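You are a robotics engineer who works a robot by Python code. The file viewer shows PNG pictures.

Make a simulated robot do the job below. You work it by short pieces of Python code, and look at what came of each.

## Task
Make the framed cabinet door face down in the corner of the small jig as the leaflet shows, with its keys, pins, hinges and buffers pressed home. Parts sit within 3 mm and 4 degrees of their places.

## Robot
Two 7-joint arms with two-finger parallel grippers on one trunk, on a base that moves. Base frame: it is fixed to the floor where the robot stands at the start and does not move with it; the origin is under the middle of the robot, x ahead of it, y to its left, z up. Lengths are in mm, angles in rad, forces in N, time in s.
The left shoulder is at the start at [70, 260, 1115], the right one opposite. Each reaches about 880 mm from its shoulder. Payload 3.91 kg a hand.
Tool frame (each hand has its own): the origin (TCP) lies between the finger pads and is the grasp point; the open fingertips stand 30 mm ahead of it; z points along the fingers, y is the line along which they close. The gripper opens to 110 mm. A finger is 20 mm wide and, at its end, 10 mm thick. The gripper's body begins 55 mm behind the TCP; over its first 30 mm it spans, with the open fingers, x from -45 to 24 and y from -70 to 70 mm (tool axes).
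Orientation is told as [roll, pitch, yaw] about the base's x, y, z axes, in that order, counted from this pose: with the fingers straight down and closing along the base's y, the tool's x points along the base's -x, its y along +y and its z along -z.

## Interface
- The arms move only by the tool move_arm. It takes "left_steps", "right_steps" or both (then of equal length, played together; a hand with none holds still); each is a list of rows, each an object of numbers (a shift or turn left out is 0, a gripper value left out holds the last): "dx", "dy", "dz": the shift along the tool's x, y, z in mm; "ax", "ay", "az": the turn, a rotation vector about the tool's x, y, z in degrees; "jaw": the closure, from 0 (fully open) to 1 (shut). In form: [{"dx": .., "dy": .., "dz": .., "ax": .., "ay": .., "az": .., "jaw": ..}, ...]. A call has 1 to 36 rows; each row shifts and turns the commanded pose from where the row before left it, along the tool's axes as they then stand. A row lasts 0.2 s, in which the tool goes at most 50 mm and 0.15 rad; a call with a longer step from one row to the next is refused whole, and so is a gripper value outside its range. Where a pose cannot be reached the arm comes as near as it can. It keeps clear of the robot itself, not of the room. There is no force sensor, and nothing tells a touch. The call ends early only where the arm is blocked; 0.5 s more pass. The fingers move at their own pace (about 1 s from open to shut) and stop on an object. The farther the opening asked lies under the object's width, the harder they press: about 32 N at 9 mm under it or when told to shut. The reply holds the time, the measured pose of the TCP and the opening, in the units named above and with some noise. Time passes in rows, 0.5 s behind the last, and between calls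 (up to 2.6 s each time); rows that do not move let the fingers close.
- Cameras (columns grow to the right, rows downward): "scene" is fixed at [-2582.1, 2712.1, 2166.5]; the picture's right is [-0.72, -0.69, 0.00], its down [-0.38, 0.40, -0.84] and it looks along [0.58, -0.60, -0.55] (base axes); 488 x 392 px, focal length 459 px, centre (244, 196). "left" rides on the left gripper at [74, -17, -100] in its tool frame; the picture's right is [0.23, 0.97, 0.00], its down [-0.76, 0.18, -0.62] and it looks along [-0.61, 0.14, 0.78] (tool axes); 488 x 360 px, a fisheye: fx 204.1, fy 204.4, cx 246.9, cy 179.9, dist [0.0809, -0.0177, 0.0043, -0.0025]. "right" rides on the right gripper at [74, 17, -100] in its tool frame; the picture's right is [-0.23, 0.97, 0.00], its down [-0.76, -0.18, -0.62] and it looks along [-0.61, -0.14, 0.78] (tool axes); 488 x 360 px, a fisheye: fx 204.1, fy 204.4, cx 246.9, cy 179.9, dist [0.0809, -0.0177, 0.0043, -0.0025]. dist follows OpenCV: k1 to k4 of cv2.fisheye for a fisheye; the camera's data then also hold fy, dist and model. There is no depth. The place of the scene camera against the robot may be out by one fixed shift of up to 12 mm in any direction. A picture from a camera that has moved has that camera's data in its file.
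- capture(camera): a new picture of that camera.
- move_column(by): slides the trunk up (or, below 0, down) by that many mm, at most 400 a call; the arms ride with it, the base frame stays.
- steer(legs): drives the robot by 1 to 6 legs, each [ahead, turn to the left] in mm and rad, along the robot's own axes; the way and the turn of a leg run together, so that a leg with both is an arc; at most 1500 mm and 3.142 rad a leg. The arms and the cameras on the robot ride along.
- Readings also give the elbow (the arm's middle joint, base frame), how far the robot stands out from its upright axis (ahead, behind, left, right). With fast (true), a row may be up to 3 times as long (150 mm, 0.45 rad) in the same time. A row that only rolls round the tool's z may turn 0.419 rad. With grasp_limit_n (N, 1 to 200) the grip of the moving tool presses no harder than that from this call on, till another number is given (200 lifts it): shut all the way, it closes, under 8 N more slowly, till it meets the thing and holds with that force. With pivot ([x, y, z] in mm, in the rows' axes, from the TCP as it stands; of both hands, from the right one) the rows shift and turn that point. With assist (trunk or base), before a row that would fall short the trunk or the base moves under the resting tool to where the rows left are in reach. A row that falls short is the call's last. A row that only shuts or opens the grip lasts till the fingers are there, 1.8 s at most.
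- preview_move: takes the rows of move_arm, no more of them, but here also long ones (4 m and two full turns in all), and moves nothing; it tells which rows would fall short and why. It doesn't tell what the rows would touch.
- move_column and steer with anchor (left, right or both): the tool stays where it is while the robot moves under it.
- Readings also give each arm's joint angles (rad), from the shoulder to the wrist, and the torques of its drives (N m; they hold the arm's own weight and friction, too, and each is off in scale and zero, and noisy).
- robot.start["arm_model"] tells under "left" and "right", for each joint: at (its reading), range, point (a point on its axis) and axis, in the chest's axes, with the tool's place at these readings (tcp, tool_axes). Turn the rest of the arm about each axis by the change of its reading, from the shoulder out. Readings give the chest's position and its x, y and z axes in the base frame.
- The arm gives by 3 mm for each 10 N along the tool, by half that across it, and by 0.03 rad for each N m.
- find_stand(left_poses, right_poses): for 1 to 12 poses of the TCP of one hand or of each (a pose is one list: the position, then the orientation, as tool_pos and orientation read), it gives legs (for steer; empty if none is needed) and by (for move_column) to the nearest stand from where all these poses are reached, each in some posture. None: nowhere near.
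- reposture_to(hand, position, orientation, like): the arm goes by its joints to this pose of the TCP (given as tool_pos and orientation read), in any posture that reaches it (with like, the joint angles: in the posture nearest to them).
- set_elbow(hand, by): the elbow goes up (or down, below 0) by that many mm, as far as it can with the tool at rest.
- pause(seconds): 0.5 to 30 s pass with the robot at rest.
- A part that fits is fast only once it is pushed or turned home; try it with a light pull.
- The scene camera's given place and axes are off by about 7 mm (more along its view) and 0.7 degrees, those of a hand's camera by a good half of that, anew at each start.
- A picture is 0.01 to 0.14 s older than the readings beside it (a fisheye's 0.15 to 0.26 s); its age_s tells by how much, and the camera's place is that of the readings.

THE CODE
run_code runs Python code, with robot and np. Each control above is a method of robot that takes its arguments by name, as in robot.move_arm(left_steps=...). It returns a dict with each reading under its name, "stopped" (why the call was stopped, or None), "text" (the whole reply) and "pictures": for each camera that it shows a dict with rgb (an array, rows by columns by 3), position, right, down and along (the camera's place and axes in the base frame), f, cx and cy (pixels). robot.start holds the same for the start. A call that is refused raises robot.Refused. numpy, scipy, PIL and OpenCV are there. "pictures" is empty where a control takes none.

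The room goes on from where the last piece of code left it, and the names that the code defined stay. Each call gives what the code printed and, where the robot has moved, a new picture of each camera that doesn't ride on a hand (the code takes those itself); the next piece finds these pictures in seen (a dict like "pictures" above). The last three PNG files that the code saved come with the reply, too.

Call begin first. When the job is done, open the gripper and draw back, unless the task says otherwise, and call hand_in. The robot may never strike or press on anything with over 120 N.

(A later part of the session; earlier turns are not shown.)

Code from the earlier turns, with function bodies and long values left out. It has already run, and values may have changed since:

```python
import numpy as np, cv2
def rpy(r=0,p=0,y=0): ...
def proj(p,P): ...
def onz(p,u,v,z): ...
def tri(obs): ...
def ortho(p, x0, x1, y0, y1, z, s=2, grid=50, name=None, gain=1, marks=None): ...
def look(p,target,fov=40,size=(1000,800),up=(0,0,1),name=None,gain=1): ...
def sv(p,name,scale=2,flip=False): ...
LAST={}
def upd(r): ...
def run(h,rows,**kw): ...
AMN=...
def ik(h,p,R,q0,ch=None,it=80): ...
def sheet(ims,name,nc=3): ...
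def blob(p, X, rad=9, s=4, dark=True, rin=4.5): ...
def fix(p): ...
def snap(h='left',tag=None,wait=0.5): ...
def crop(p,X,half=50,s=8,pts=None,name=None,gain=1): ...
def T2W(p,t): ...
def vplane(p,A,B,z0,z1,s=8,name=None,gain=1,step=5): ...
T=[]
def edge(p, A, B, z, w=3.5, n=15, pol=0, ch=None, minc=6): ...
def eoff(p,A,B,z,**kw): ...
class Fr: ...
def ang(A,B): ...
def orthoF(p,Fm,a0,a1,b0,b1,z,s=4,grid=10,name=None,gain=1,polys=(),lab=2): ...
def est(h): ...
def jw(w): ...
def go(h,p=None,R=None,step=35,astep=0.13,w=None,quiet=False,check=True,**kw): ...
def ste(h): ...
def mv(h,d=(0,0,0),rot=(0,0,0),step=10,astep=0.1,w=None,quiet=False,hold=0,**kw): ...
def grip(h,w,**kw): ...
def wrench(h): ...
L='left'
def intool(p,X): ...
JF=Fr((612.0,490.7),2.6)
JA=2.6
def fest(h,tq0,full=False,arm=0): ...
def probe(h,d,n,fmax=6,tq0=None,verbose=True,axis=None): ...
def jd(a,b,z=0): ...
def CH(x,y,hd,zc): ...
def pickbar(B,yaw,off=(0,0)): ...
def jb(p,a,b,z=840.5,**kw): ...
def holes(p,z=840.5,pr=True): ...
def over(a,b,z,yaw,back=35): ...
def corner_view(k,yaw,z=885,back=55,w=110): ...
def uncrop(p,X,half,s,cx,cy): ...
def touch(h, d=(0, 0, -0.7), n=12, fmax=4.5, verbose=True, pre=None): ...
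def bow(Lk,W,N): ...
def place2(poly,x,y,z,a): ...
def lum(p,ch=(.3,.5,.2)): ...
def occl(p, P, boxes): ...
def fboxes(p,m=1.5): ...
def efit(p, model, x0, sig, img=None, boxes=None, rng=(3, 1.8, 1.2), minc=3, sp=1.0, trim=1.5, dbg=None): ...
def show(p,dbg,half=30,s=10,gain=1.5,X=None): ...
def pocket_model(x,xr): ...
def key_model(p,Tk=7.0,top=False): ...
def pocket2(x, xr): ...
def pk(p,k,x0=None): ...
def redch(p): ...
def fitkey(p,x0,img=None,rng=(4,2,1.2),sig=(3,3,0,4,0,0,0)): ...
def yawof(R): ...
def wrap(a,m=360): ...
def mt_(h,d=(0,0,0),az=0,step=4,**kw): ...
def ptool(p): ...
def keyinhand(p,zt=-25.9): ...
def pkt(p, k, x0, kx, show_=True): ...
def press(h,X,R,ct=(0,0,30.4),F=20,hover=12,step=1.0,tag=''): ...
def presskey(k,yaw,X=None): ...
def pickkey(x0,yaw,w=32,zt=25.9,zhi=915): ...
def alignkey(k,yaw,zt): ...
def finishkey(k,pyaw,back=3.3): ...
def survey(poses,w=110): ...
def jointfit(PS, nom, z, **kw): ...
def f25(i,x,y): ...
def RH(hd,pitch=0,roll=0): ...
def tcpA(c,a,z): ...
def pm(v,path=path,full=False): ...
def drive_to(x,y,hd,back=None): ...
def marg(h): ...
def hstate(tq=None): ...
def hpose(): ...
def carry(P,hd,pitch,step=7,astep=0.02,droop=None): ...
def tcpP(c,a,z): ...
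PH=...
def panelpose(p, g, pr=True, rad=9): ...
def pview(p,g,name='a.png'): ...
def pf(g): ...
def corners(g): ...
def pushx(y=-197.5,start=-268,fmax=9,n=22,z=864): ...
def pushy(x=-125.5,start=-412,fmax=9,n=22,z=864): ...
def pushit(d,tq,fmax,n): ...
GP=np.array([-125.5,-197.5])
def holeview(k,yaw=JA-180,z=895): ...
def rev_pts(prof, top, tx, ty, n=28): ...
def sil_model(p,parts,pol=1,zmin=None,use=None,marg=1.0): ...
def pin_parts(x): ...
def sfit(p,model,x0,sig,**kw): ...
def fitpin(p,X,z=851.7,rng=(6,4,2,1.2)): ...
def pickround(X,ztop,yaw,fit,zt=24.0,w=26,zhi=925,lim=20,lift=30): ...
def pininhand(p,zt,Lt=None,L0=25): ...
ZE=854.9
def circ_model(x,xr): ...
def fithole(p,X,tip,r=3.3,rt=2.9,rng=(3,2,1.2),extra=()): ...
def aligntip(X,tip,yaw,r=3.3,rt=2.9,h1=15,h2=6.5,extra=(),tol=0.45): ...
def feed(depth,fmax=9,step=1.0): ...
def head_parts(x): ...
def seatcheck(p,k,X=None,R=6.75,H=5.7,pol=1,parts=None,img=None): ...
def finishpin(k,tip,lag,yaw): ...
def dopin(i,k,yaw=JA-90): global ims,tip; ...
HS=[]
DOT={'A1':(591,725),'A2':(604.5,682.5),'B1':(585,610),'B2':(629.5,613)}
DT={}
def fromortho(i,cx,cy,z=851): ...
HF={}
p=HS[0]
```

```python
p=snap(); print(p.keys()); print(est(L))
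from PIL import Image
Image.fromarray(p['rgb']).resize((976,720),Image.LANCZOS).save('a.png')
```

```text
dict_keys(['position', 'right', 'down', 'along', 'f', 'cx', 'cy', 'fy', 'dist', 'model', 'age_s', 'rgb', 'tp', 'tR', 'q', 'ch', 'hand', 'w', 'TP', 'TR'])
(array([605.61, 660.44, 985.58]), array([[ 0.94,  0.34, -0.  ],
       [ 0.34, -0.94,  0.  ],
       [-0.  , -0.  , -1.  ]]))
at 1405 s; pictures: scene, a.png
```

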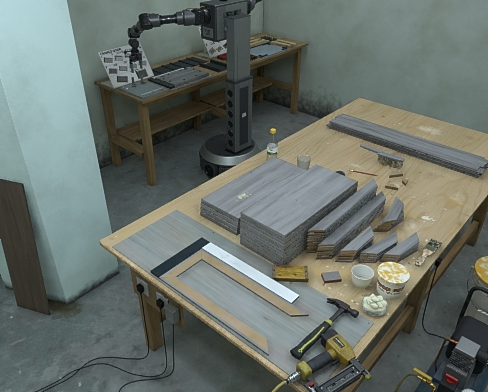

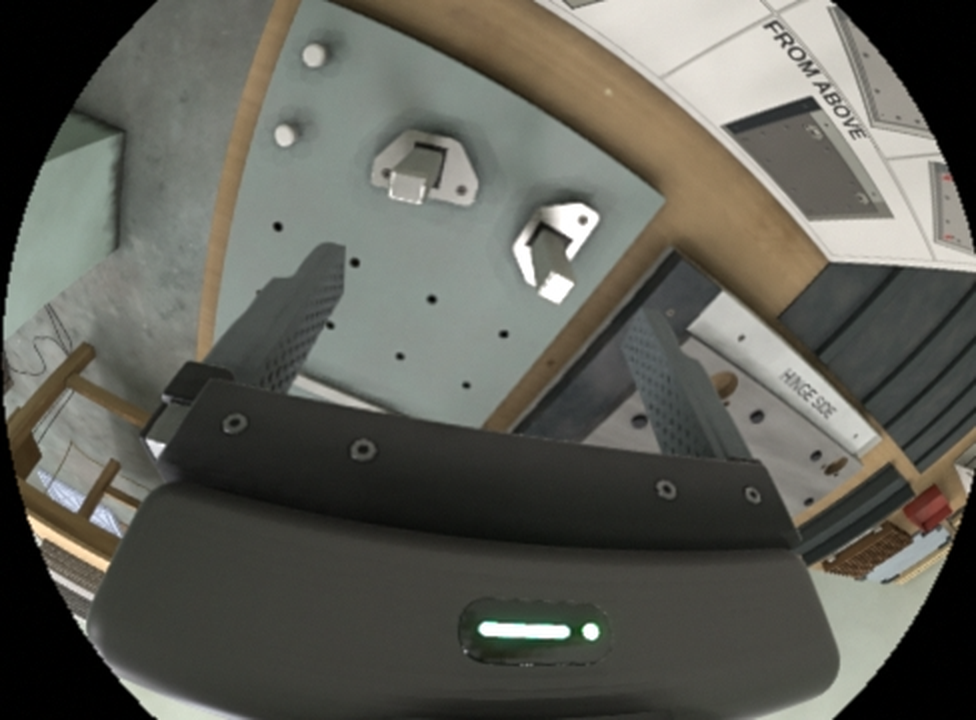

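```python
import os
q0=np.array(LAST['left_joint angles']);print(q0,AMN[L]['rg'])
def chain(ps,q):
    for nm,P,yw in ps:
        q,e,m=ik(L,P,rpy(0,0,yw),q);print(nm,yw,np.round(P),q.round(2),round(e,1),round(m,2))
    return q
cL=GP+np.array([103.5,134.5]);cR=GP+np.array([103.5,-134.5])
print(JF(*cL),JF(*cR))
A=HF['A'](4.5,0,880);B=HF['B'](4.5,0,880);PL=JF(cL[0]+4.5,cL[1],890);PR=JF(cR[0]+4.5,cR[1],890)
chain([('a',A,-120),('a',A,-60),('a',A,0),('A',A,18),('PL',PL,2.6),('mid',(PL+PR)/2,2.6),('PR',PR,2.6)],q0)
print()
chain([('b',B,-200),('b',B,-240),('B',B,-265.6),('PL',PL,-200),('PL',PL,-130),('PL',PL,-60),('PL',PL,2.6)],q0)
```

```text
[ 1.57  1.04 -2.16  1.32 -1.    0.14 -0.91] [[-1.15  2.97]
 [-0.4   2.57]
 [-2.57  2.57]
 [ 0.03  2.51]
 [-1.47  1.47]
 [-2.01  2.01]
 [-3.    3.  ]]
[592.88 426.77] [605.08 158.04]
a -120 [611. 708. 880.] [ 1.16  0.88 -1.91  0.76 -0.91  0.26 -0.51] 0.0 0.55
a -60 [611. 708. 880.] [ 1.16  0.88 -1.9   0.75 -0.92  0.26  0.53] 0.0 0.55
a 0 [611. 708. 880.] [ 1.16  0.88 -1.9   0.75 -0.92  0.26  1.57] 0.0 0.55
A 18 [611. 708. 880.] [ 1.16  0.88 -1.89  0.75 -0.92  0.25  1.88] 0.0 0.54
PL 2.6 [597. 427. 890.] [ 1.23  0.73 -1.88  1.55 -1.03 -0.24  2.41] 0.0 0.44
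mid 2.6 [603. 293. 890.] [ 1.22  0.44 -1.85  1.52 -1.12 -0.29  2.67] 0.0 0.33
PR 2.6 [610. 158. 890.] [ 1.18  0.11 -1.77  1.28 -1.23 -0.3   2.77] 0.0 0.23

b -200 [606. 624. 880.] [ 1.18  0.93 -1.86  1.14 -0.93  0.02 -1.66] 0.0 0.53
b -240 [606. 624. 880.] [ 1.22  0.92 -1.93  1.15 -0.9   0.05 -2.33] 0.0 0.57
B -265.6 [606. 624. 880.] [ 1.3   0.9  -2.12  1.18 -0.8   0.11 -2.69] 0.0 0.31
PL -200 [597. 427. 890.] [ 1.27  0.72 -1.94  1.56 -0.99 -0.22 -1.1 ] 0.0 0.47
PL -130 [597. 427. 890.] [ 1.27  0.72 -1.94  1.56 -0.99 -0.22  0.12] 0.0 0.47
PL -60 [597. 427. 890.] [ 1.27  0.72 -1.94  1.56 -0.99 -0.22  1.34] 0.0 0.47
PL 2.6 [597. 427. 890.] [ 1.23  0.73 -1.88  1.55 -1.03 -0.24  2.41] 0.0 0.44
at 1405 s; pictures: none, as the robot has not moved
```

```python
A=HF['A'](4.5,0,985)
go(L,[600,685,985],rpy(0,0,-70),w=40,quiet=True)
go(L,A,rpy(0,0,18),quiet=True)
go(L,A-[0,0,30],rpy(0,0,18),step=10)
pA1=snap();sv(pA1,'a.png')
look(pA1,HF['A'](0,0,865),fov=40,name='b.png',gain=1.1);
```

```text
left [611.2 709.7 955.3] [ 0.02  0.02 18.23] w 40.1 q [ 1.19  1.01 -1.58  0.92 -1.18  0.04  1.81] zc 1393.7
at 1413 s; pictures: scene, a.png, b.png
```

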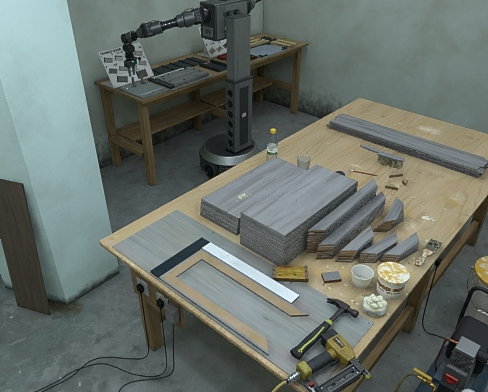

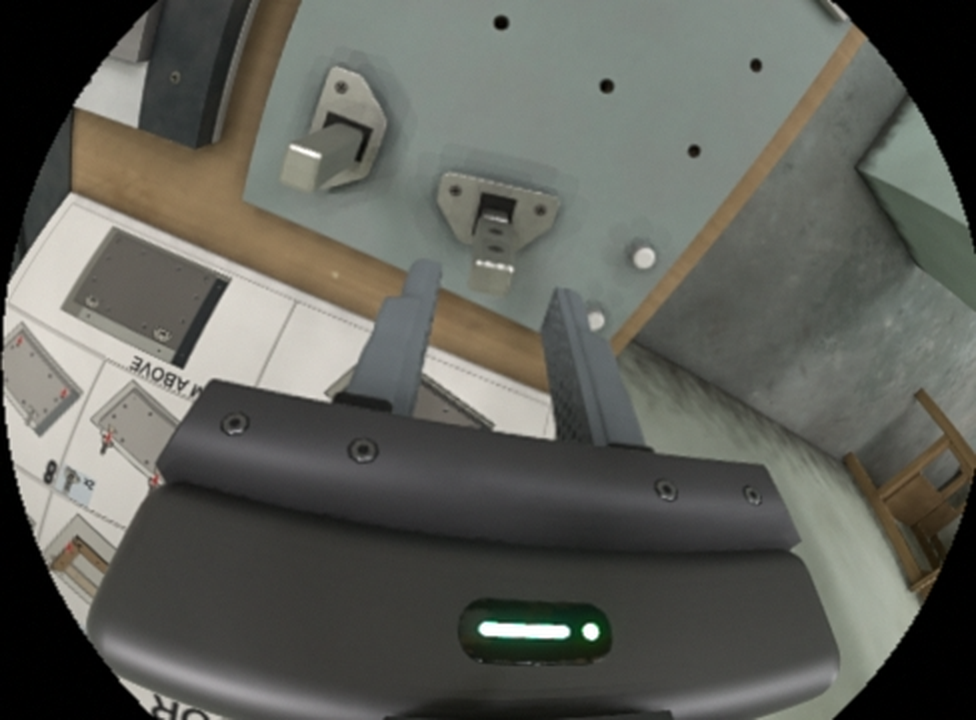

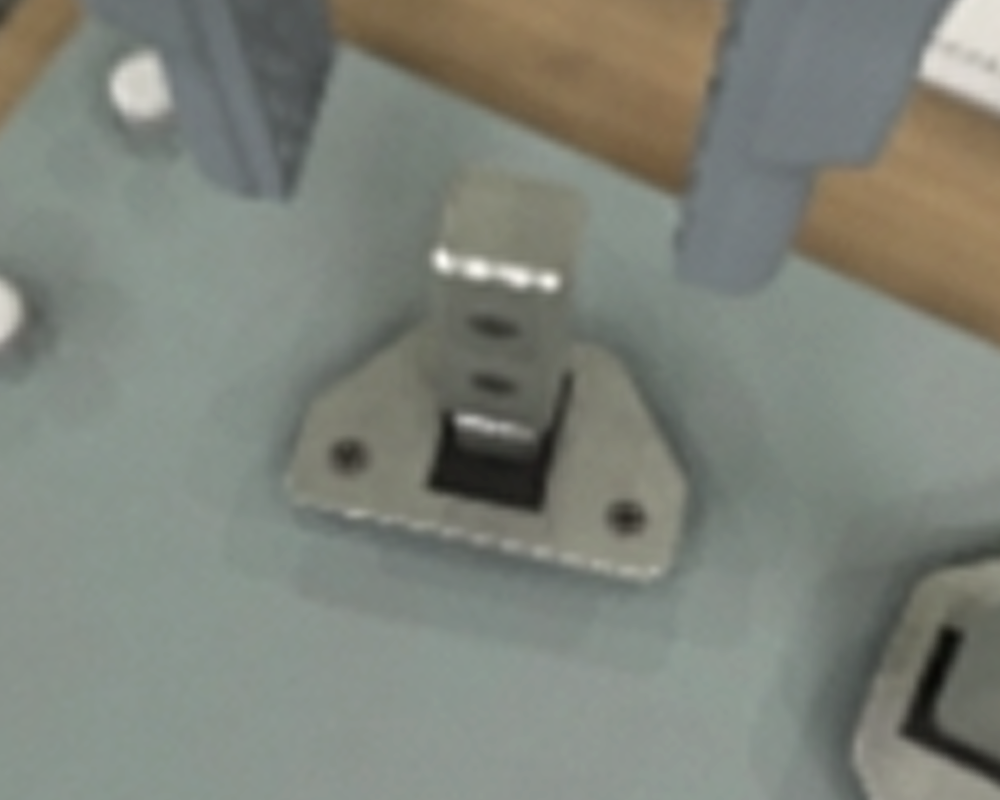

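```python
def dots(p,F,z):
    D=[blob(p,F(-9.5,v,z),rad=6,rin=3.2) for v in (22.5,-22.5)]
    return D
def dfr(D):
    a=ang(D[1],D[0])-90;m=(D[0]+D[1])/2;F=Fr(m,a);return Fr(F(9.5,0),a),np.linalg.norm(D[0]-D[1])
D=dots(pA1,HF['A'],848);print(D);F,dd=dfr(D);print(F.o,F.a,dd)
i1=orthoF(pA1,F,-30,40,-40,40,848,s=8,grid=5,gain=1.2)
i2=orthoF(pA1,F,-30,40,-40,40,912,s=8,grid=5,gain=1.2)
t=intool(pA1,F(4.5,0,848));print(t,yawof(pA1['TR']))
mt_(L,(t[0],t[1],0));mv(L,(0,0,-50),step=8)
pA2=snap();D=dots(pA2,F,848);F2,dd=dfr(D);print(F2.o,F2.a,dd,intool(pA2,F2(4.5,0,848)),yawof(pA2['TR']))
i3=orthoF(pA2,F2,-30,40,-40,40,848,s=8,grid=5,gain=1.2)
i4=orthoF(pA2,F2,-30,40,-40,40,912,s=8,grid=5,gain=1.2)
sheet([i1,i2,i3,i4],'a.png',nc=2);sv(pA2,'b.png')
```

```text
[array([591.52, 726.02, 848.  ]), array([605.29, 683.04, 848.  ])]
[607.45 707.43] 17.760783962499346 45.13961846602449
[ -0.09  -0.8  107.69] 18.216563266069343
left [612.5 708.3 905.8] [ 0.01 -0.01 18.22] w 40.1 q [ 1.1   0.92 -1.6   0.75 -1.09  0.09  1.75] zc 1393.7
[606.98 707.76] 17.7979574476379 44.989055252397705 [ 0.94  0.7  57.79] 18.20815644192771
at 1415 s; pictures: scene, a.png, b.png
```

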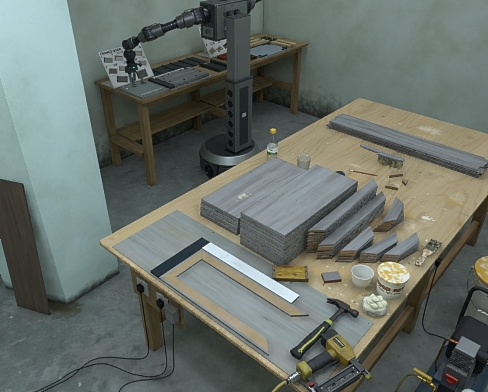

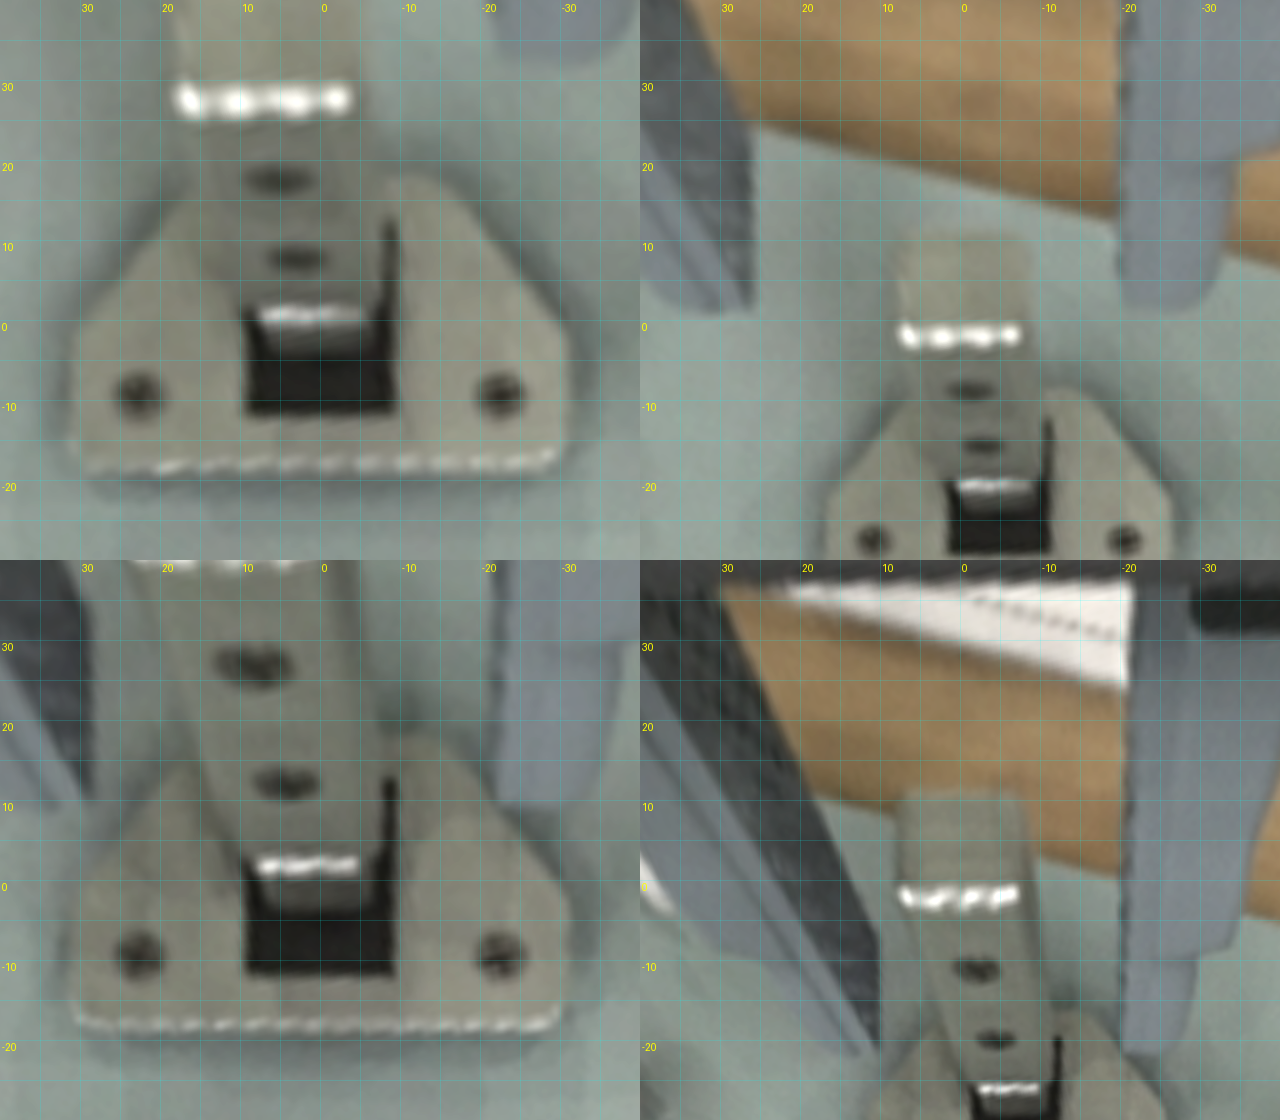

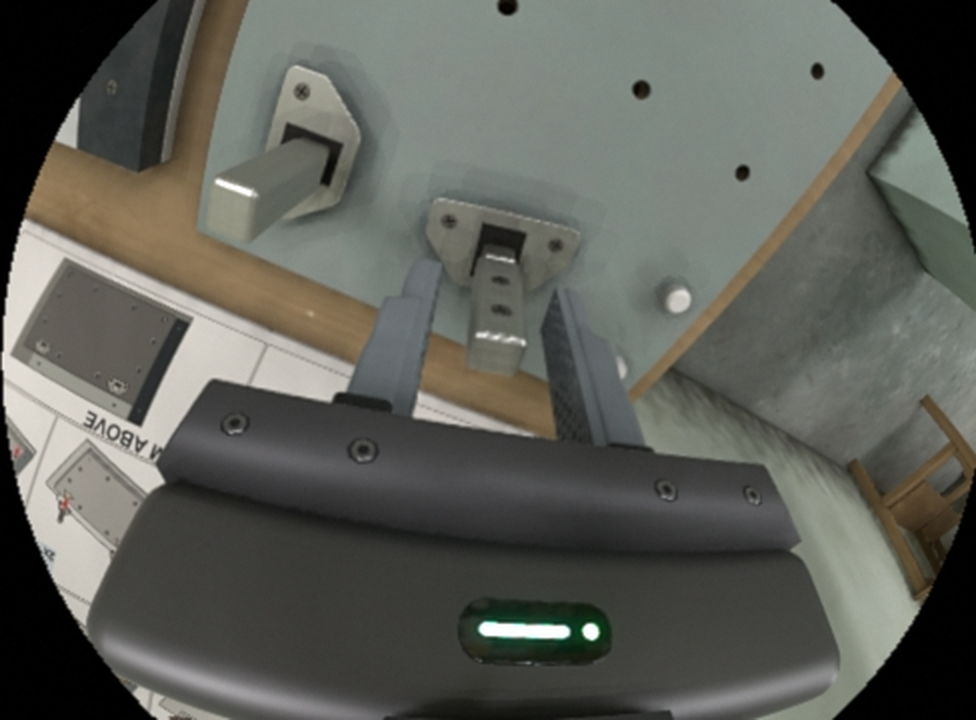

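```python
def hmeas(p,F,z=848):
    D=dots(p,F,z);F2,dd=dfr(D);return F2,dd,intool(p,F2(4.5,0,z)),wrap(F2.a-yawof(p['TR']))
F,dd,t,da=hmeas(pA2,F2)
grip(L,26)
mt_(L,(t[0]*0.8,t[1]*0.8,t[2]-36),az=-da,step=4)
for it in range(3):
    p=snap();F,dd,t,da=hmeas(p,F);print(F.o,F.a,dd,t,da)
    if it>0 and np.abs(t[:2]).max()<0.5: break
    mt_(L,(t[0]*0.7,t[1]*0.7,(t[2]-31.8) if it==0 else 0),step=2)
print(est(L)[0]);look(p,F(0,0,860),fov=50,name='a.png',gain=1.3);
```

```text
grip 25.5
[607.29 707.51] 17.721012981064078 44.924706786678684 [-0.21 -0.06 36.06] 0.02307325845941932
[606.99 706.9 ] 17.757298432796972 44.896909434665176 [-0.05 -0.49 31.98] 0.07837096575190117
[611.07 708.74 879.98]
at 1420 s; pictures: scene, a.png
```

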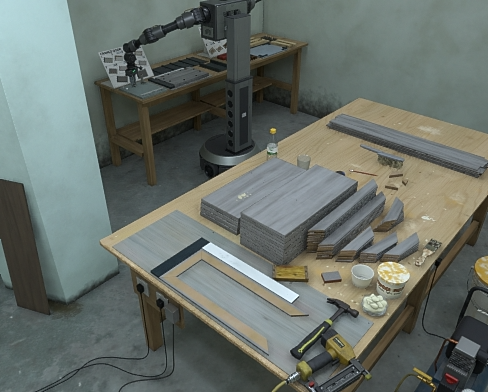

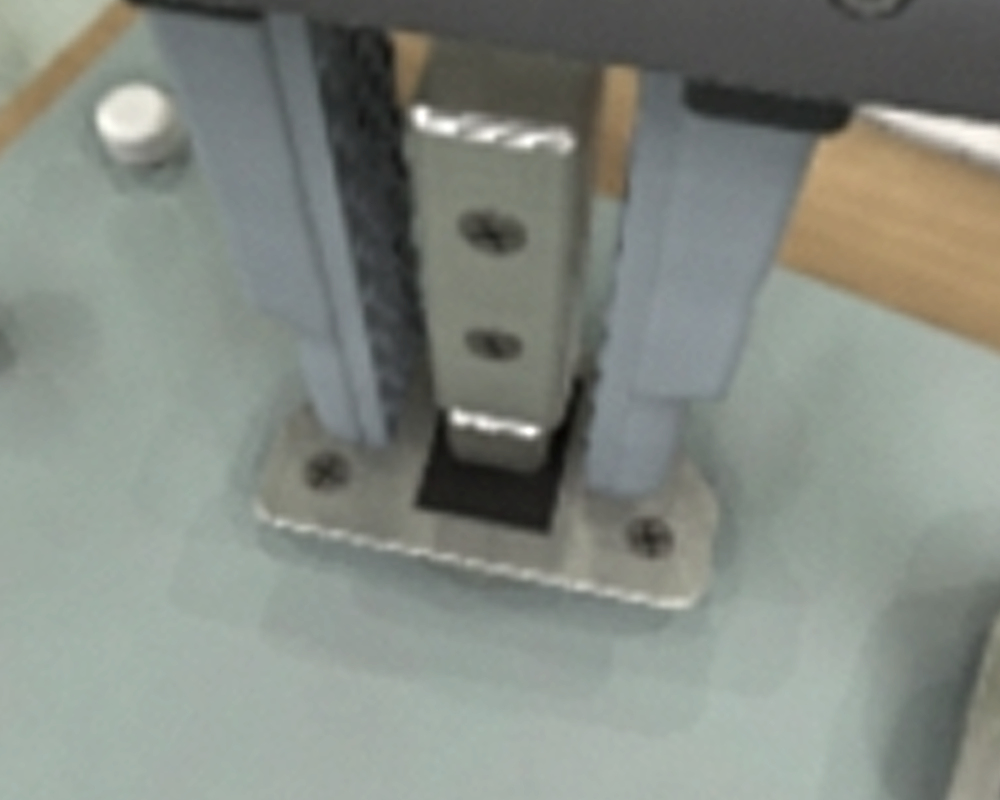

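```python
z0=est(L)[0][2]
grip(L,0,grasp_limit_n=15);grip(L,0,grasp_limit_n=200)
def hhand(p,zf):
    q=ptool(p)   # tool-fixed frame: (x,-y,-z)
    D=[blob(q,[14.0,v,-zf],rad=6,rin=3.2) for v in (22.5,-22.5)]
    Dt=[d*[1,-1,-1] for d in D];m=(Dt[0]+Dt[1])/2;dv=Dt[1]-Dt[0]
    print('dots in tool',np.round(Dt,2).tolist(),'mid',m.round(2),'dist',np.linalg.norm(dv).round(2),'skew deg',np.degrees(np.arctan2(dv[0],dv[1])).round(2));return Dt
p=snap();Dt=hhand(p,32.0);print(z0,est(L)[0])
tq=np.array(LAST['left_joint torques']);mv(L,(0,0,3),step=1,quiet=True);print('F',fest(L,tq).round(1))
mv(L,(0,0,15),step=2.5,quiet=True);mv(L,(0,0,30),step=10)
p=snap();Dt=hhand(p,32.0)
look(p,T2W(p,[0,0,20]),fov=50,name='a.png',gain=1.3);
```

```text
grip 16.8
grip 16.7
dots in tool [[14.24, -22.07, 32.0], [14.13, 22.86, 32.0]] mid [14.18  0.39 32.  ] dist 44.93 skew deg -0.14
879.9813741871261 [611.37 708.08 879.64]
F [ 0.7  0.5 -2.5]
left [611.3 708.1 927.3] [-0.01  0.09 17.72] w 16.4 q [ 1.16  0.97 -1.63  0.85 -1.12  0.08  1.79] zc 1391.2
Traceback (most recent call last):
  File "code145", line 11, in <module>
    p=snap();Dt=hhand(p,32.0)
                ~~~~~^^^^^^^^
  File "code145", line 6, in hhand
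    Dt=[d*[1,-1,-1] for d in D];m=(Dt[0]+Dt[1])/2;dv=Dt[1]-Dt[0]
        ~^~~~~~~~~~
TypeError: can't multiply sequence by non-int of type 'NoneType'
at 1426 s; pictures: scene
```

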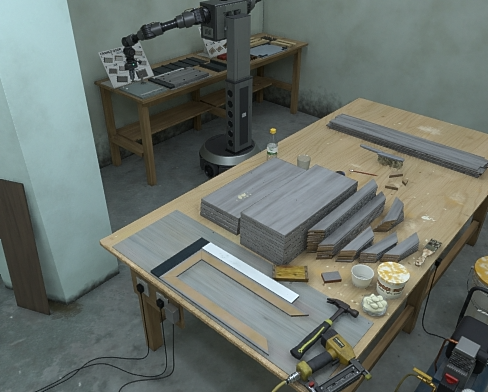

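```python
look(p,T2W(p,[0,0,20]),fov=50,name='a.png',gain=1.3);sv(p,'b.png')
```

```text
at 1426 s; pictures: a.png, b.png
```

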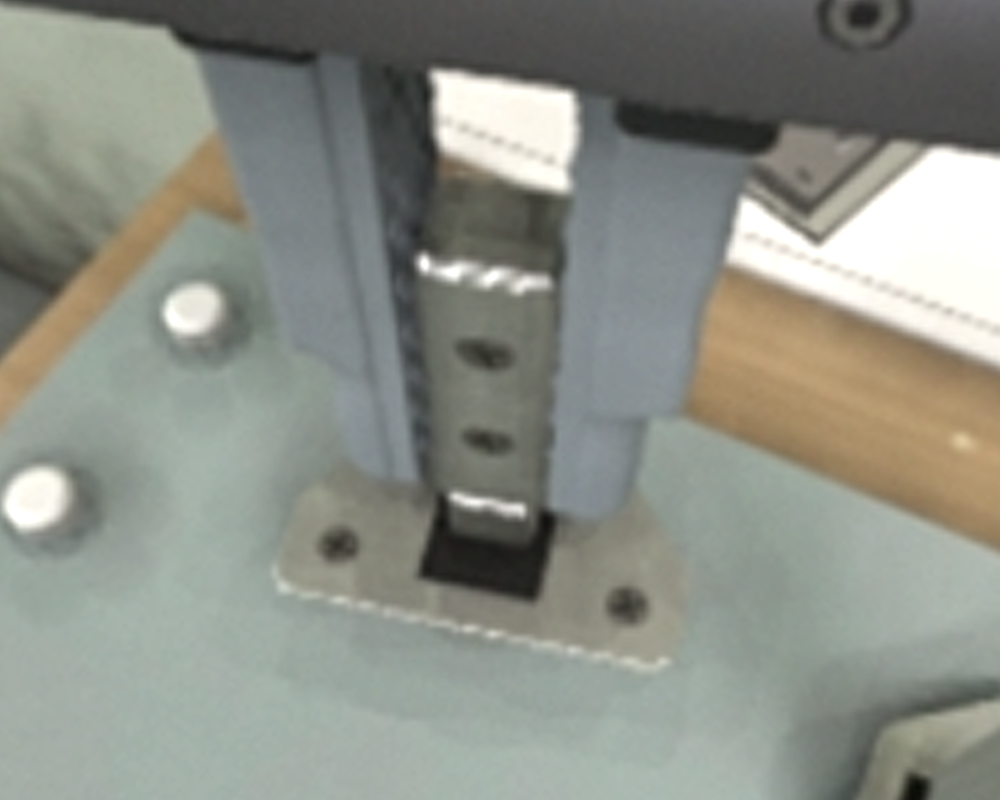

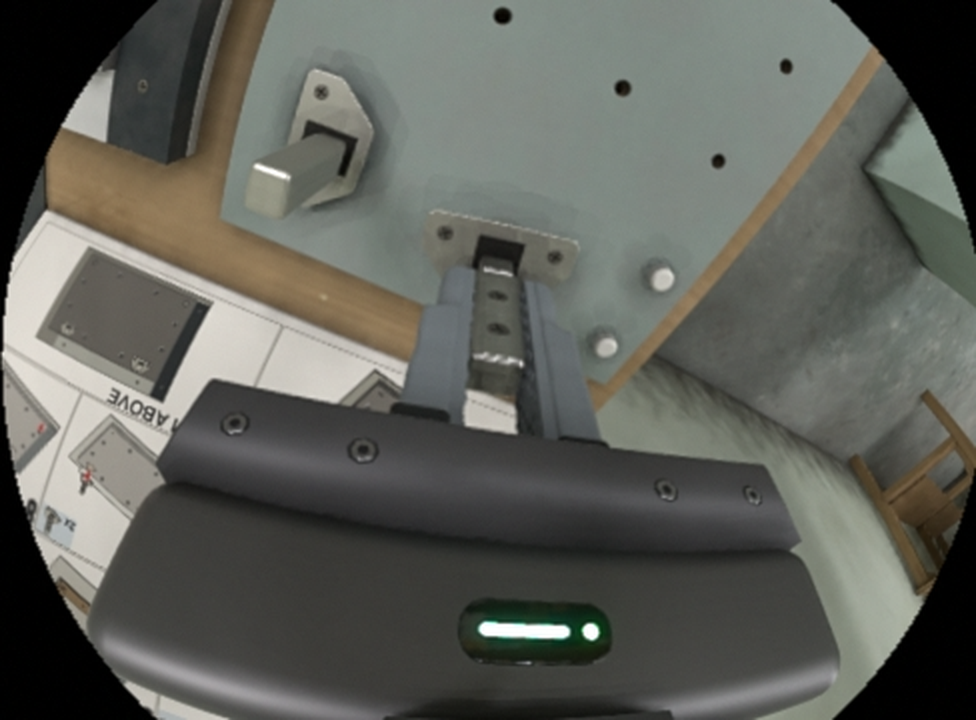

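```python
pprev=p
p=snap()
def hdist(p,g):
    q=ptool(p);best=None
    for zf in np.arange(30,90,1.0):
        c=np.array([74,17,100.]);k=(zf+100)/(g+100)
        pass
i1=look(pprev,T2W(pprev,[0,0,20]),fov=50,size=(600,600),gain=1.3)['rgb'];i2=look(p,T2W(p,[0,0,20]),fov=50,size=(600,600),gain=1.3)['rgb']
Image.fromarray(np.hstack([i1,i2])).save('a.png');print(LAST['left_grip_width'],est(L)[0])
for pp in (pprev,p):
    q=ptool(pp)
    uv=[(222.3,116.4),(277.2,128.6)]
    X=[onz(q,u,v,-45) for u,v in uv];D=[blob(q,x,rad=6,rin=3.2) for x in X];print(D)
    if all(d is not None for d in D): print(np.linalg.norm(D[0]-D[1]),'-> z',145*45/np.linalg.norm(D[0]-D[1])-100)
```

```text
16.4 [611.21 708.28 927.24]
[array([ 14.85,  21.86, -45.  ]), array([ 14.69, -21.19, -45.  ])]
43.04936167540206 -> z 51.57019166043324
[array([ 14.86,  21.84, -45.  ]), array([ 14.68, -21.21, -45.  ])]
43.05644010174829 -> z 51.54527370540919
at 1426 s; pictures: scene, a.png
```

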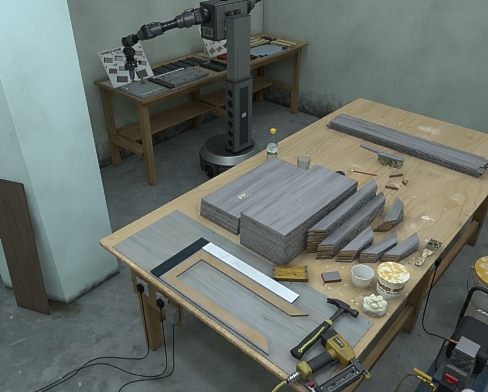

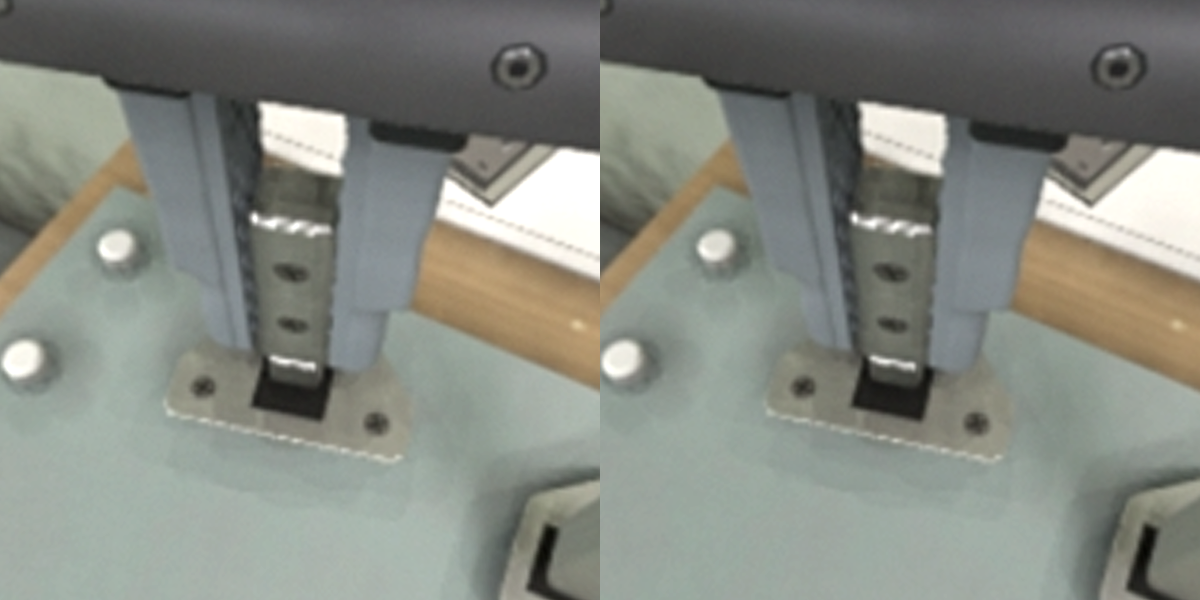

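```python
def dd2(p,g=45):
    q=ptool(p);uv=proj(q,np.array([[14.5,21.8,-g],[14.5,-21.2,-g]]));D=[blob(q,onz(q,u,v,-g),rad=7,rin=3.2) for u,v in uv]
    if any(d is None for d in D): print('none');return
    d=np.linalg.norm(D[0]-D[1]);print(np.round(D,2).tolist(),round(d,2),'z',round((100+g)*45/d-100,1),'w',LAST['left_grip_width'],'t',LAST['clock'],'tcp',est(L)[0].round(1))
mv(L,(0,0,-22),step=5,quiet=True);p=snap();dd2(p)
upd(robot.pause(seconds=3));p=snap();dd2(p)
look(p,T2W(p,[0,0,20]),fov=50,name='a.png',gain=1.3);
```

```text
[[17.15, 21.63, -45.0], [17.14, -19.46, -45.0]] 41.08 z 58.8 w 16.4 t 1428.1 tcp [612.6 708.6 906.6]
[[17.26, 21.58, -45.0], [17.24, -19.45, -45.0]] 41.04 z 59.0 w 16.4 t 1431.6 tcp [612.6 708.6 906.6]
at 1432 s; pictures: scene, a.png
```

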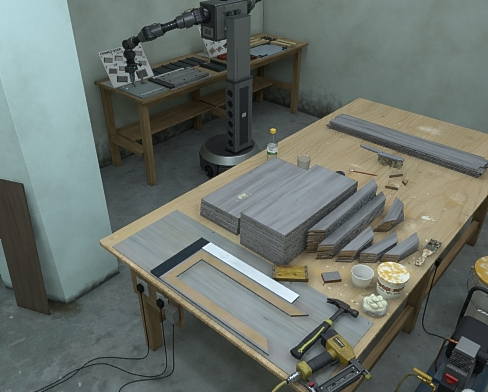

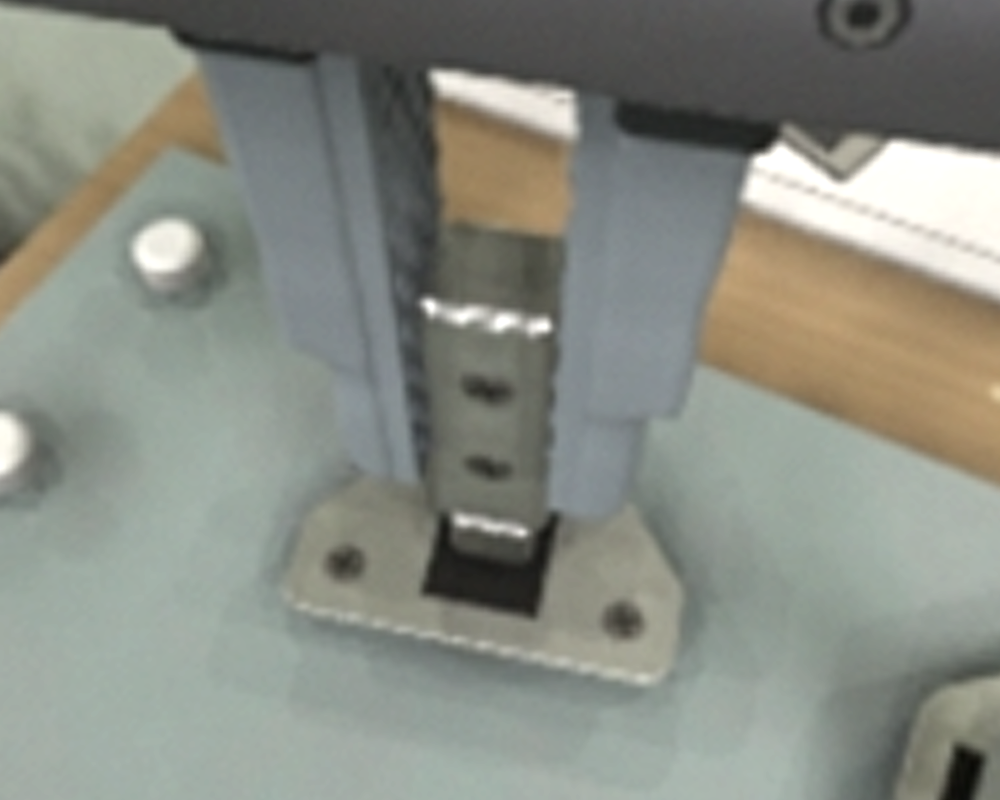

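```python
print(jw(0),jw(26))
r=grip(L,28);p=snap();F,dd,t,da=hmeas(p,F);print(F.o,F.a,dd,t,da)
mt_(L,(t[0]*0.7,t[1]*0.7,t[2]-48),step=3)
p=snap();F,dd,t,da=hmeas(p,F);print(F.o,F.a,dd,t,da)
r=grip(L,0,grasp_limit_n=200);print(r['text'])
for i in range(3):
    run(L,[dict(dx=0.)]*2);print(LAST['left_grip_width'],LAST['clock'])
p=snap();dd2(p)
```

```text
1.0 0.7636363636363637
grip 28.2
[610.07 707.66] 17.742172521902347 44.87029302098323 [-1.81  0.36 58.43] 0.03986033600776295
[609.49 708.61] 17.62633344880578 44.961337835959625 [-1.46 -0.15 47.46] -0.08013301776972526
grip 16.3
clock: 1435.3
left_tool_pos: [612.0, 710.2, 896.1]
left_orientation: [0.001, 0.002, 0.308]
left_grip_width: 16.3
left_joint angles: [1.101, 0.892, -1.648, 0.71, -1.058, 0.133, 1.744]
left_joint torques: [17.92, 7.76, 4.35, -1.5, -0.02, 0.04, 0.11]
left_elbow: [419.4, 623.8, 1273.4]
right_tool_pos: [548.1, -329.3, 1083.8]
right_orientation: [0.001, -0.087, -0.003]
right_grip_width: 109.6
right_joint angles: [1.719, 1.131, -1.948, 2.082, -1.274, -0.134, 2.501]
right_joint torques: [20.29, -2.34, 8.84, -0.27, 0.41, -0.06, 0.0]
right_elbow: [378.2, -498.8, 1406.8]
left joints allow a turn about the tool's z of: [5.236, -1.745]
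trunk travel left (down, up): [-902.0, 38.0]
robot x, y, heading: [119.3, 91.3, 0.003]
stands out: [542.0, 284.0, 679.0, 666.0]
chest position: [118.7, 90.4, 1391.2]
chest axes: [[1.0, 0.0019, -0.0001], [-0.0019, 1.0, 0.0], [0.0001, 0.0, 1.0]]
16.3 1435.8
16.3 1436.3
16.3 1436.8
[[13.77, 22.02, -45.0], [13.71, -22.06, -45.0]] 44.08 z 48.0 w 16.3 t 1437.3 tcp [612.3 709.6 895.3]
at 1437 s; pictures: scene
```

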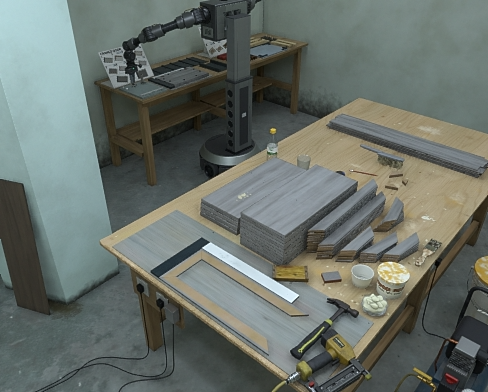

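```python
tq=np.mean([np.array(upd(robot.capture(camera='left'))['left_joint torques']) for i in range(3)],0)
mv(L,(0,0,8),step=4,quiet=True);print(fest(L,tq).round(1))
for i in range(5):
    p=snap();dd2(p);print(fest(L,tq).round(1))
look(p,T2W(p,[0,0,20]),fov=50,name='a.png',gain=1.3);
```

```text
Traceback (most recent call last):
  File "code150", line 1, in <module>
    tq=np.mean([np.array(upd(robot.capture(camera='left'))['left_joint torques']) for i in range(3)],0)
                         ~~~~~~~~~~~~~~~~~~~~~~~~~~~~~~~~~^^^^^^^^^^^^^^^^^^^^^^
KeyError: 'left_joint torques'
at 1437 s; pictures: none, as the robot has not moved
```

```python
def tqm(n=3):
    o=[]
    for i in range(n): run(L,[dict(dx=0.)]);o.append(np.array(LAST['left_joint torques']))
    return np.mean(o,0)
tq=tqm()
mv(L,(0,0,8),step=4,quiet=True);print(fest(L,tq).round(1))
for i in range(5):
    p=snap();dd2(p);print(fest(L,tq).round(1))
look(p,T2W(p,[0,0,20]),fov=50,name='a.png',gain=1.3);
```

```text
[ 0.1 -0.2 -1.2]
[[13.77, 22.01, -45.0], [13.69, -22.07, -45.0]] 44.09 z 48.0 w 16.3 t 1439.4 tcp [613.4 709.2 902.5]
[-0.  -0.4 -0.1]
[[13.76, 22.0, -45.0], [13.69, -22.06, -45.0]] 44.06 z 48.1 w 16.3 t 1439.9 tcp [613.4 709.1 902.5]
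[ 0.  -0.3 -1.1]
[[13.77, 22.02, -45.0], [13.71, -22.07, -45.0]] 44.08 z 48.0 w 16.3 t 1440.4 tcp [613.4 709.1 902.5]
[ 0.  -0.3 -1. ]
[[13.77, 22.04, -45.0], [13.72, -22.07, -45.0]] 44.11 z 47.9 w 16.3 t 1441.0 tcp [613.4 709.1 902.5]
[ 0.2 -0.4 -1.2]
[[13.77, 22.01, -45.0], [13.72, -22.07, -45.0]] 44.08 z 48.0 w 16.3 t 1441.5 tcp [613.4 709.1 902.5]
[-0.  -0.2 -0.7]
at 1441 s; pictures: scene, a.png
```

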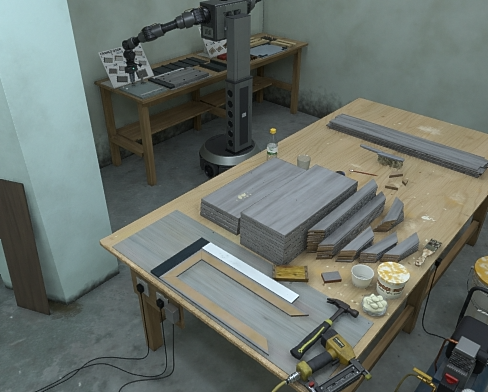

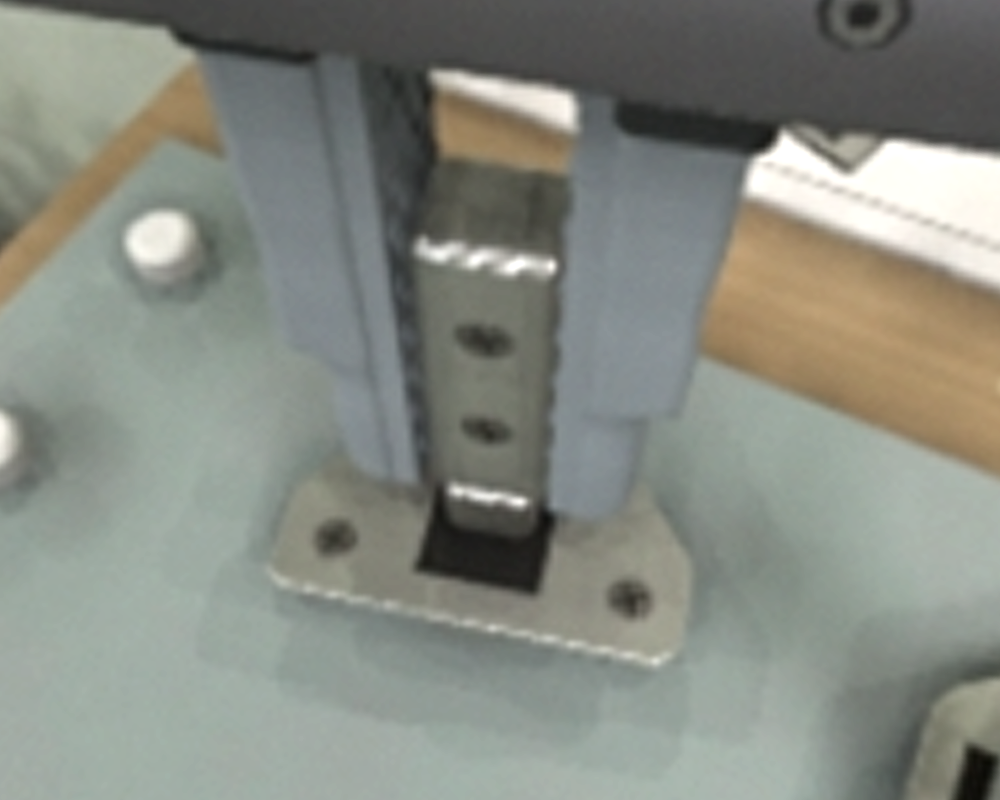

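```python
def hhand(p,zf,x0=12.7,v=True):
    q=ptool(p)
    D=[blob(q,[x0,vv,-zf],rad=6,rin=3.2) for vv in (22.5,-22.5)]
    if any(d is None for d in D): print('dots not found');return None
    Dt=[d*[1,-1,-1] for d in D];m=(Dt[0]+Dt[1])/2;dv=Dt[1]-Dt[0]
    if v: print('dots mid',m.round(2),'dist',np.linalg.norm(dv).round(2),'skew deg',np.degrees(np.arctan2(dv[0],dv[1])).round(2))
    return Dt
zf=47.8
mv(L,(0,0,20),step=5,quiet=True);p=snap();Dt=hhand(p,zf);assert Dt is not None and abs(np.linalg.norm(Dt[0]-Dt[1])-45)<0.4
mv(L,(0,0,75),step=12,quiet=True);p=snap();Dt=hhand(p,zf);assert Dt is not None and abs(np.linalg.norm(Dt[0]-Dt[1])-45)<0.4
RJ=rpy(0,0,JA)
PR=JF(cR[0]+3.2,cR[1],997)
go(L,PR,RJ,step=22,astep=0.05)
p=snap();Dt=hhand(p,zf);sv(p,'a.png')
```

```text
dots mid [12.59  0.34 47.8 ] dist 44.91 skew deg -0.02
dots mid [12.57  0.35 47.8 ] dist 44.86 skew deg 0.06
left [606.4 158.2 995.5] [ 0.26 -0.04  2.77] w 16.3 q [ 1.39  0.15 -1.8   1.55 -1.32 -0.17  3.01] zc 1400.1
dots mid [12.63  0.46 47.8 ] dist 44.98 skew deg -0.0
at 1452 s; pictures: scene, a.png
```

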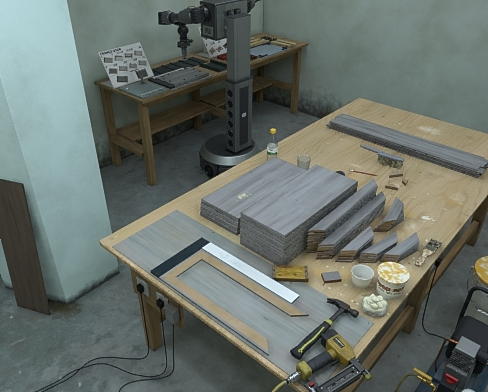

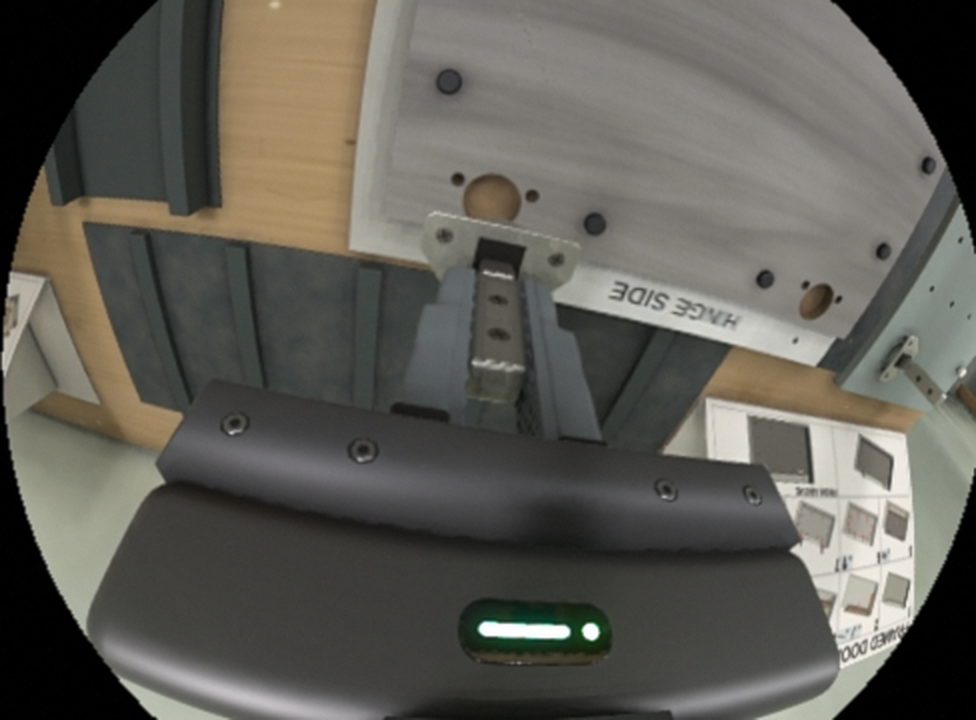

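```python
go(L,JF(cR[0]+3.2,cR[1],ZE+42+zf),RJ,step=10)
p=snap();Dt=hhand(p,zf)
Hs=[blob(p,JF(*(GP+PH[k]),ZE),rad=7,rin=4.2) for k in ('d3','d4')];print([None if h is None else (JF.inv(h)-GP).round(2) for h in Hs])
Fc=Fr(JF(*cR),JA)
orthoF(p,Fc,-80,30,-50,80,ZE,s=8,grid=5,gain=1.3,name='a.png');
```

```text
left [609.8 159.  944.8] [-0.04 -0.29  2.31] w 16.3 q [ 1.3   0.13 -1.84  1.43 -1.23 -0.23  2.91] zc 1400.1
dots mid [12.66  0.46 47.8 ] dist 44.94 skew deg 0.02
[array([  94.33, -113.22]), array([  94.07, -158.16])]
at 1454 s; pictures: scene, a.png
```

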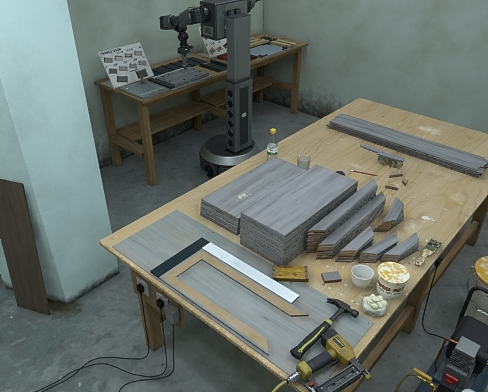

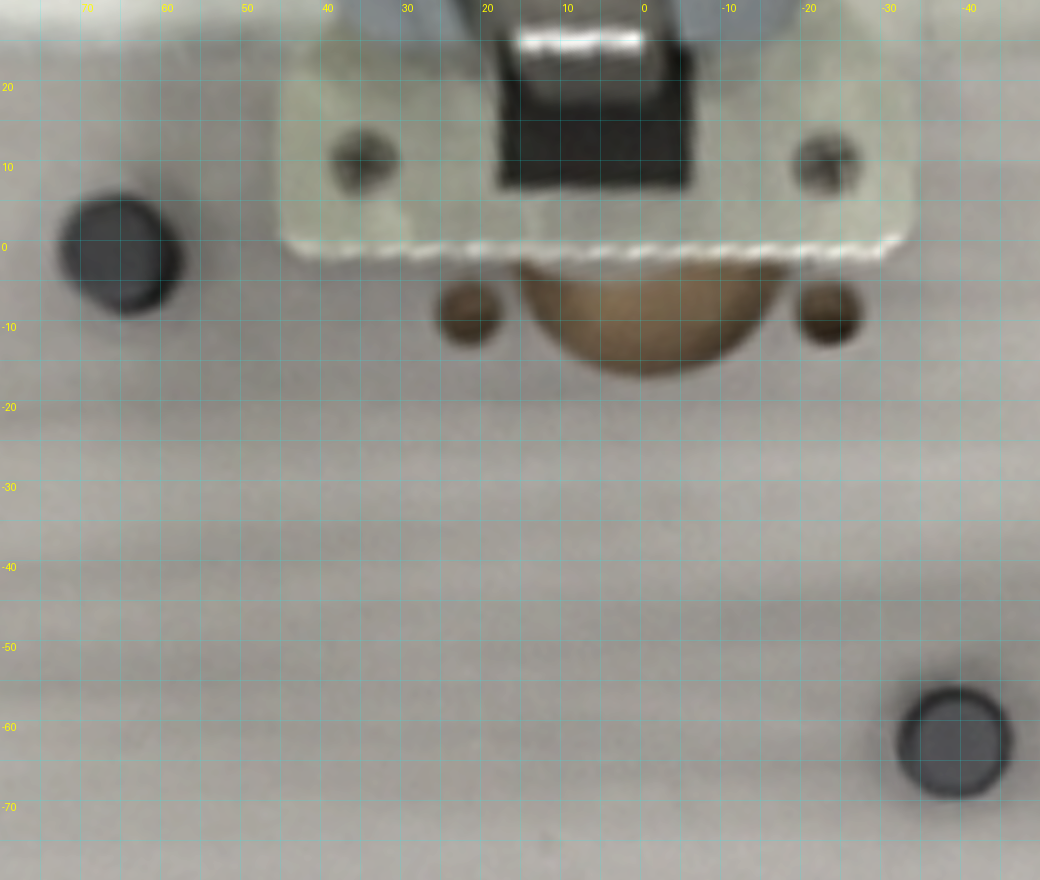

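```python
def circ(c,r,z,n=32,pol=1):
    a=np.linspace(0,2*np.pi,n+1);P=np.c_[c[0]+r*np.cos(a),c[1]+r*np.sin(a),np.full(n+1,z)];return [(P[i],P[i+1],pol) for i in range(n)]
def hh_model(x,xr):
    F=Fr(x[:2],x[2]);return circ(F(-9.5,22.5),x[4],x[3])+circ(F(-9.5,-22.5),x[4],x[3])+circ(F(x[6],0),x[5],x[3],n=96)
def hboxes(p,Dt,zf):
    m=(Dt[0]+Dt[1])/2
    return fboxes(p,0.5)+[([m[0]-30,m[1]-32,zf],[m[0]+9.8,m[1]+32,zf+2.5])]
def fithh(p,F,Dt,zf):
    dbg={};x=sfit(p,hh_model,[F.o[0],F.o[1],F.a,ZE,4,17.5,0],[3,3,3,0,0.5,0,0.7],dbg=dbg,boxes=hboxes(p,Dt,zf),rng=(3,2,1.2),minc=6)
    return Fr(x[:2],x[2]),x,dbg
def hp(x): return [rev_pts([(x[3]-1,0),(x[3]-0.3,0.3),(x[3],1),(x[3],5.5)],x[:3],0,0)]
def fithead(p,X,bx,rng=(3,2,1.2)):
    dbg={};x=sfit(p,sil_model(p,hp),[X[0],X[1],860.9,6.8],[3,3,0,0.3],dbg=dbg,boxes=bx,rng=rng,minc=6);return x,dbg
def herr(p,F,Dt):
    # where the dowel-line middle must go, in the tool frame; and the yaw error
    m=(Dt[0]+Dt[1])/2;dv=Dt[1]-Dt[0];h0,h1=intool(p,F(-9.5,22.5,ZE)),intool(p,F(-9.5,-22.5,ZE))
    if h0[1]>h1[1]: h0,h1=h1,h0
    hv=h1-h0;return (h0+h1)/2-m,np.degrees(np.arctan2(dv[0],dv[1])-np.arctan2(hv[0],hv[1]))
Fh,x,dbg=fithh(p,Fc,Dt,zf);print(x,dbg['rms'],dbg['n'],dbg['sd']);ims=[show(p,dbg,half=35,s=8)]
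PK=['h2','r1'];PP={}
for k in PK:
    xx,d2=fithead(p,JF(*(GP+PH[k]))+Fh.o-Fc.o,hboxes(p,Dt,zf));PP[k]=Fh.inv(xx[:2]);print(k,xx,PP[k],d2['rms'],d2['n']);ims.append(show(p,d2,half=20,s=14))
print(herr(p,Fh,Dt),yawof(p['TR']));sheet(ims,'a.png')
```

```text
[605.42 156.9    2.68 854.9    4.09  17.5   -0.05] 0.0950049790672473 145 [0.04 0.03 0.09 0.   0.03 0.   0.05]
h2 [599.31 221.44 860.9    6.75] [-3.09 64.75] 0.08292682007271457 40
r1 [543.88 116.31 860.9    6.92] [-63.38 -37.67] 0.0803837042244852 38
(array([ 1.6 , -2.24, 42.3 ]), np.float64(-0.39658431146072365)) 2.2695581663589657
at 1454 s; pictures: a.png
```

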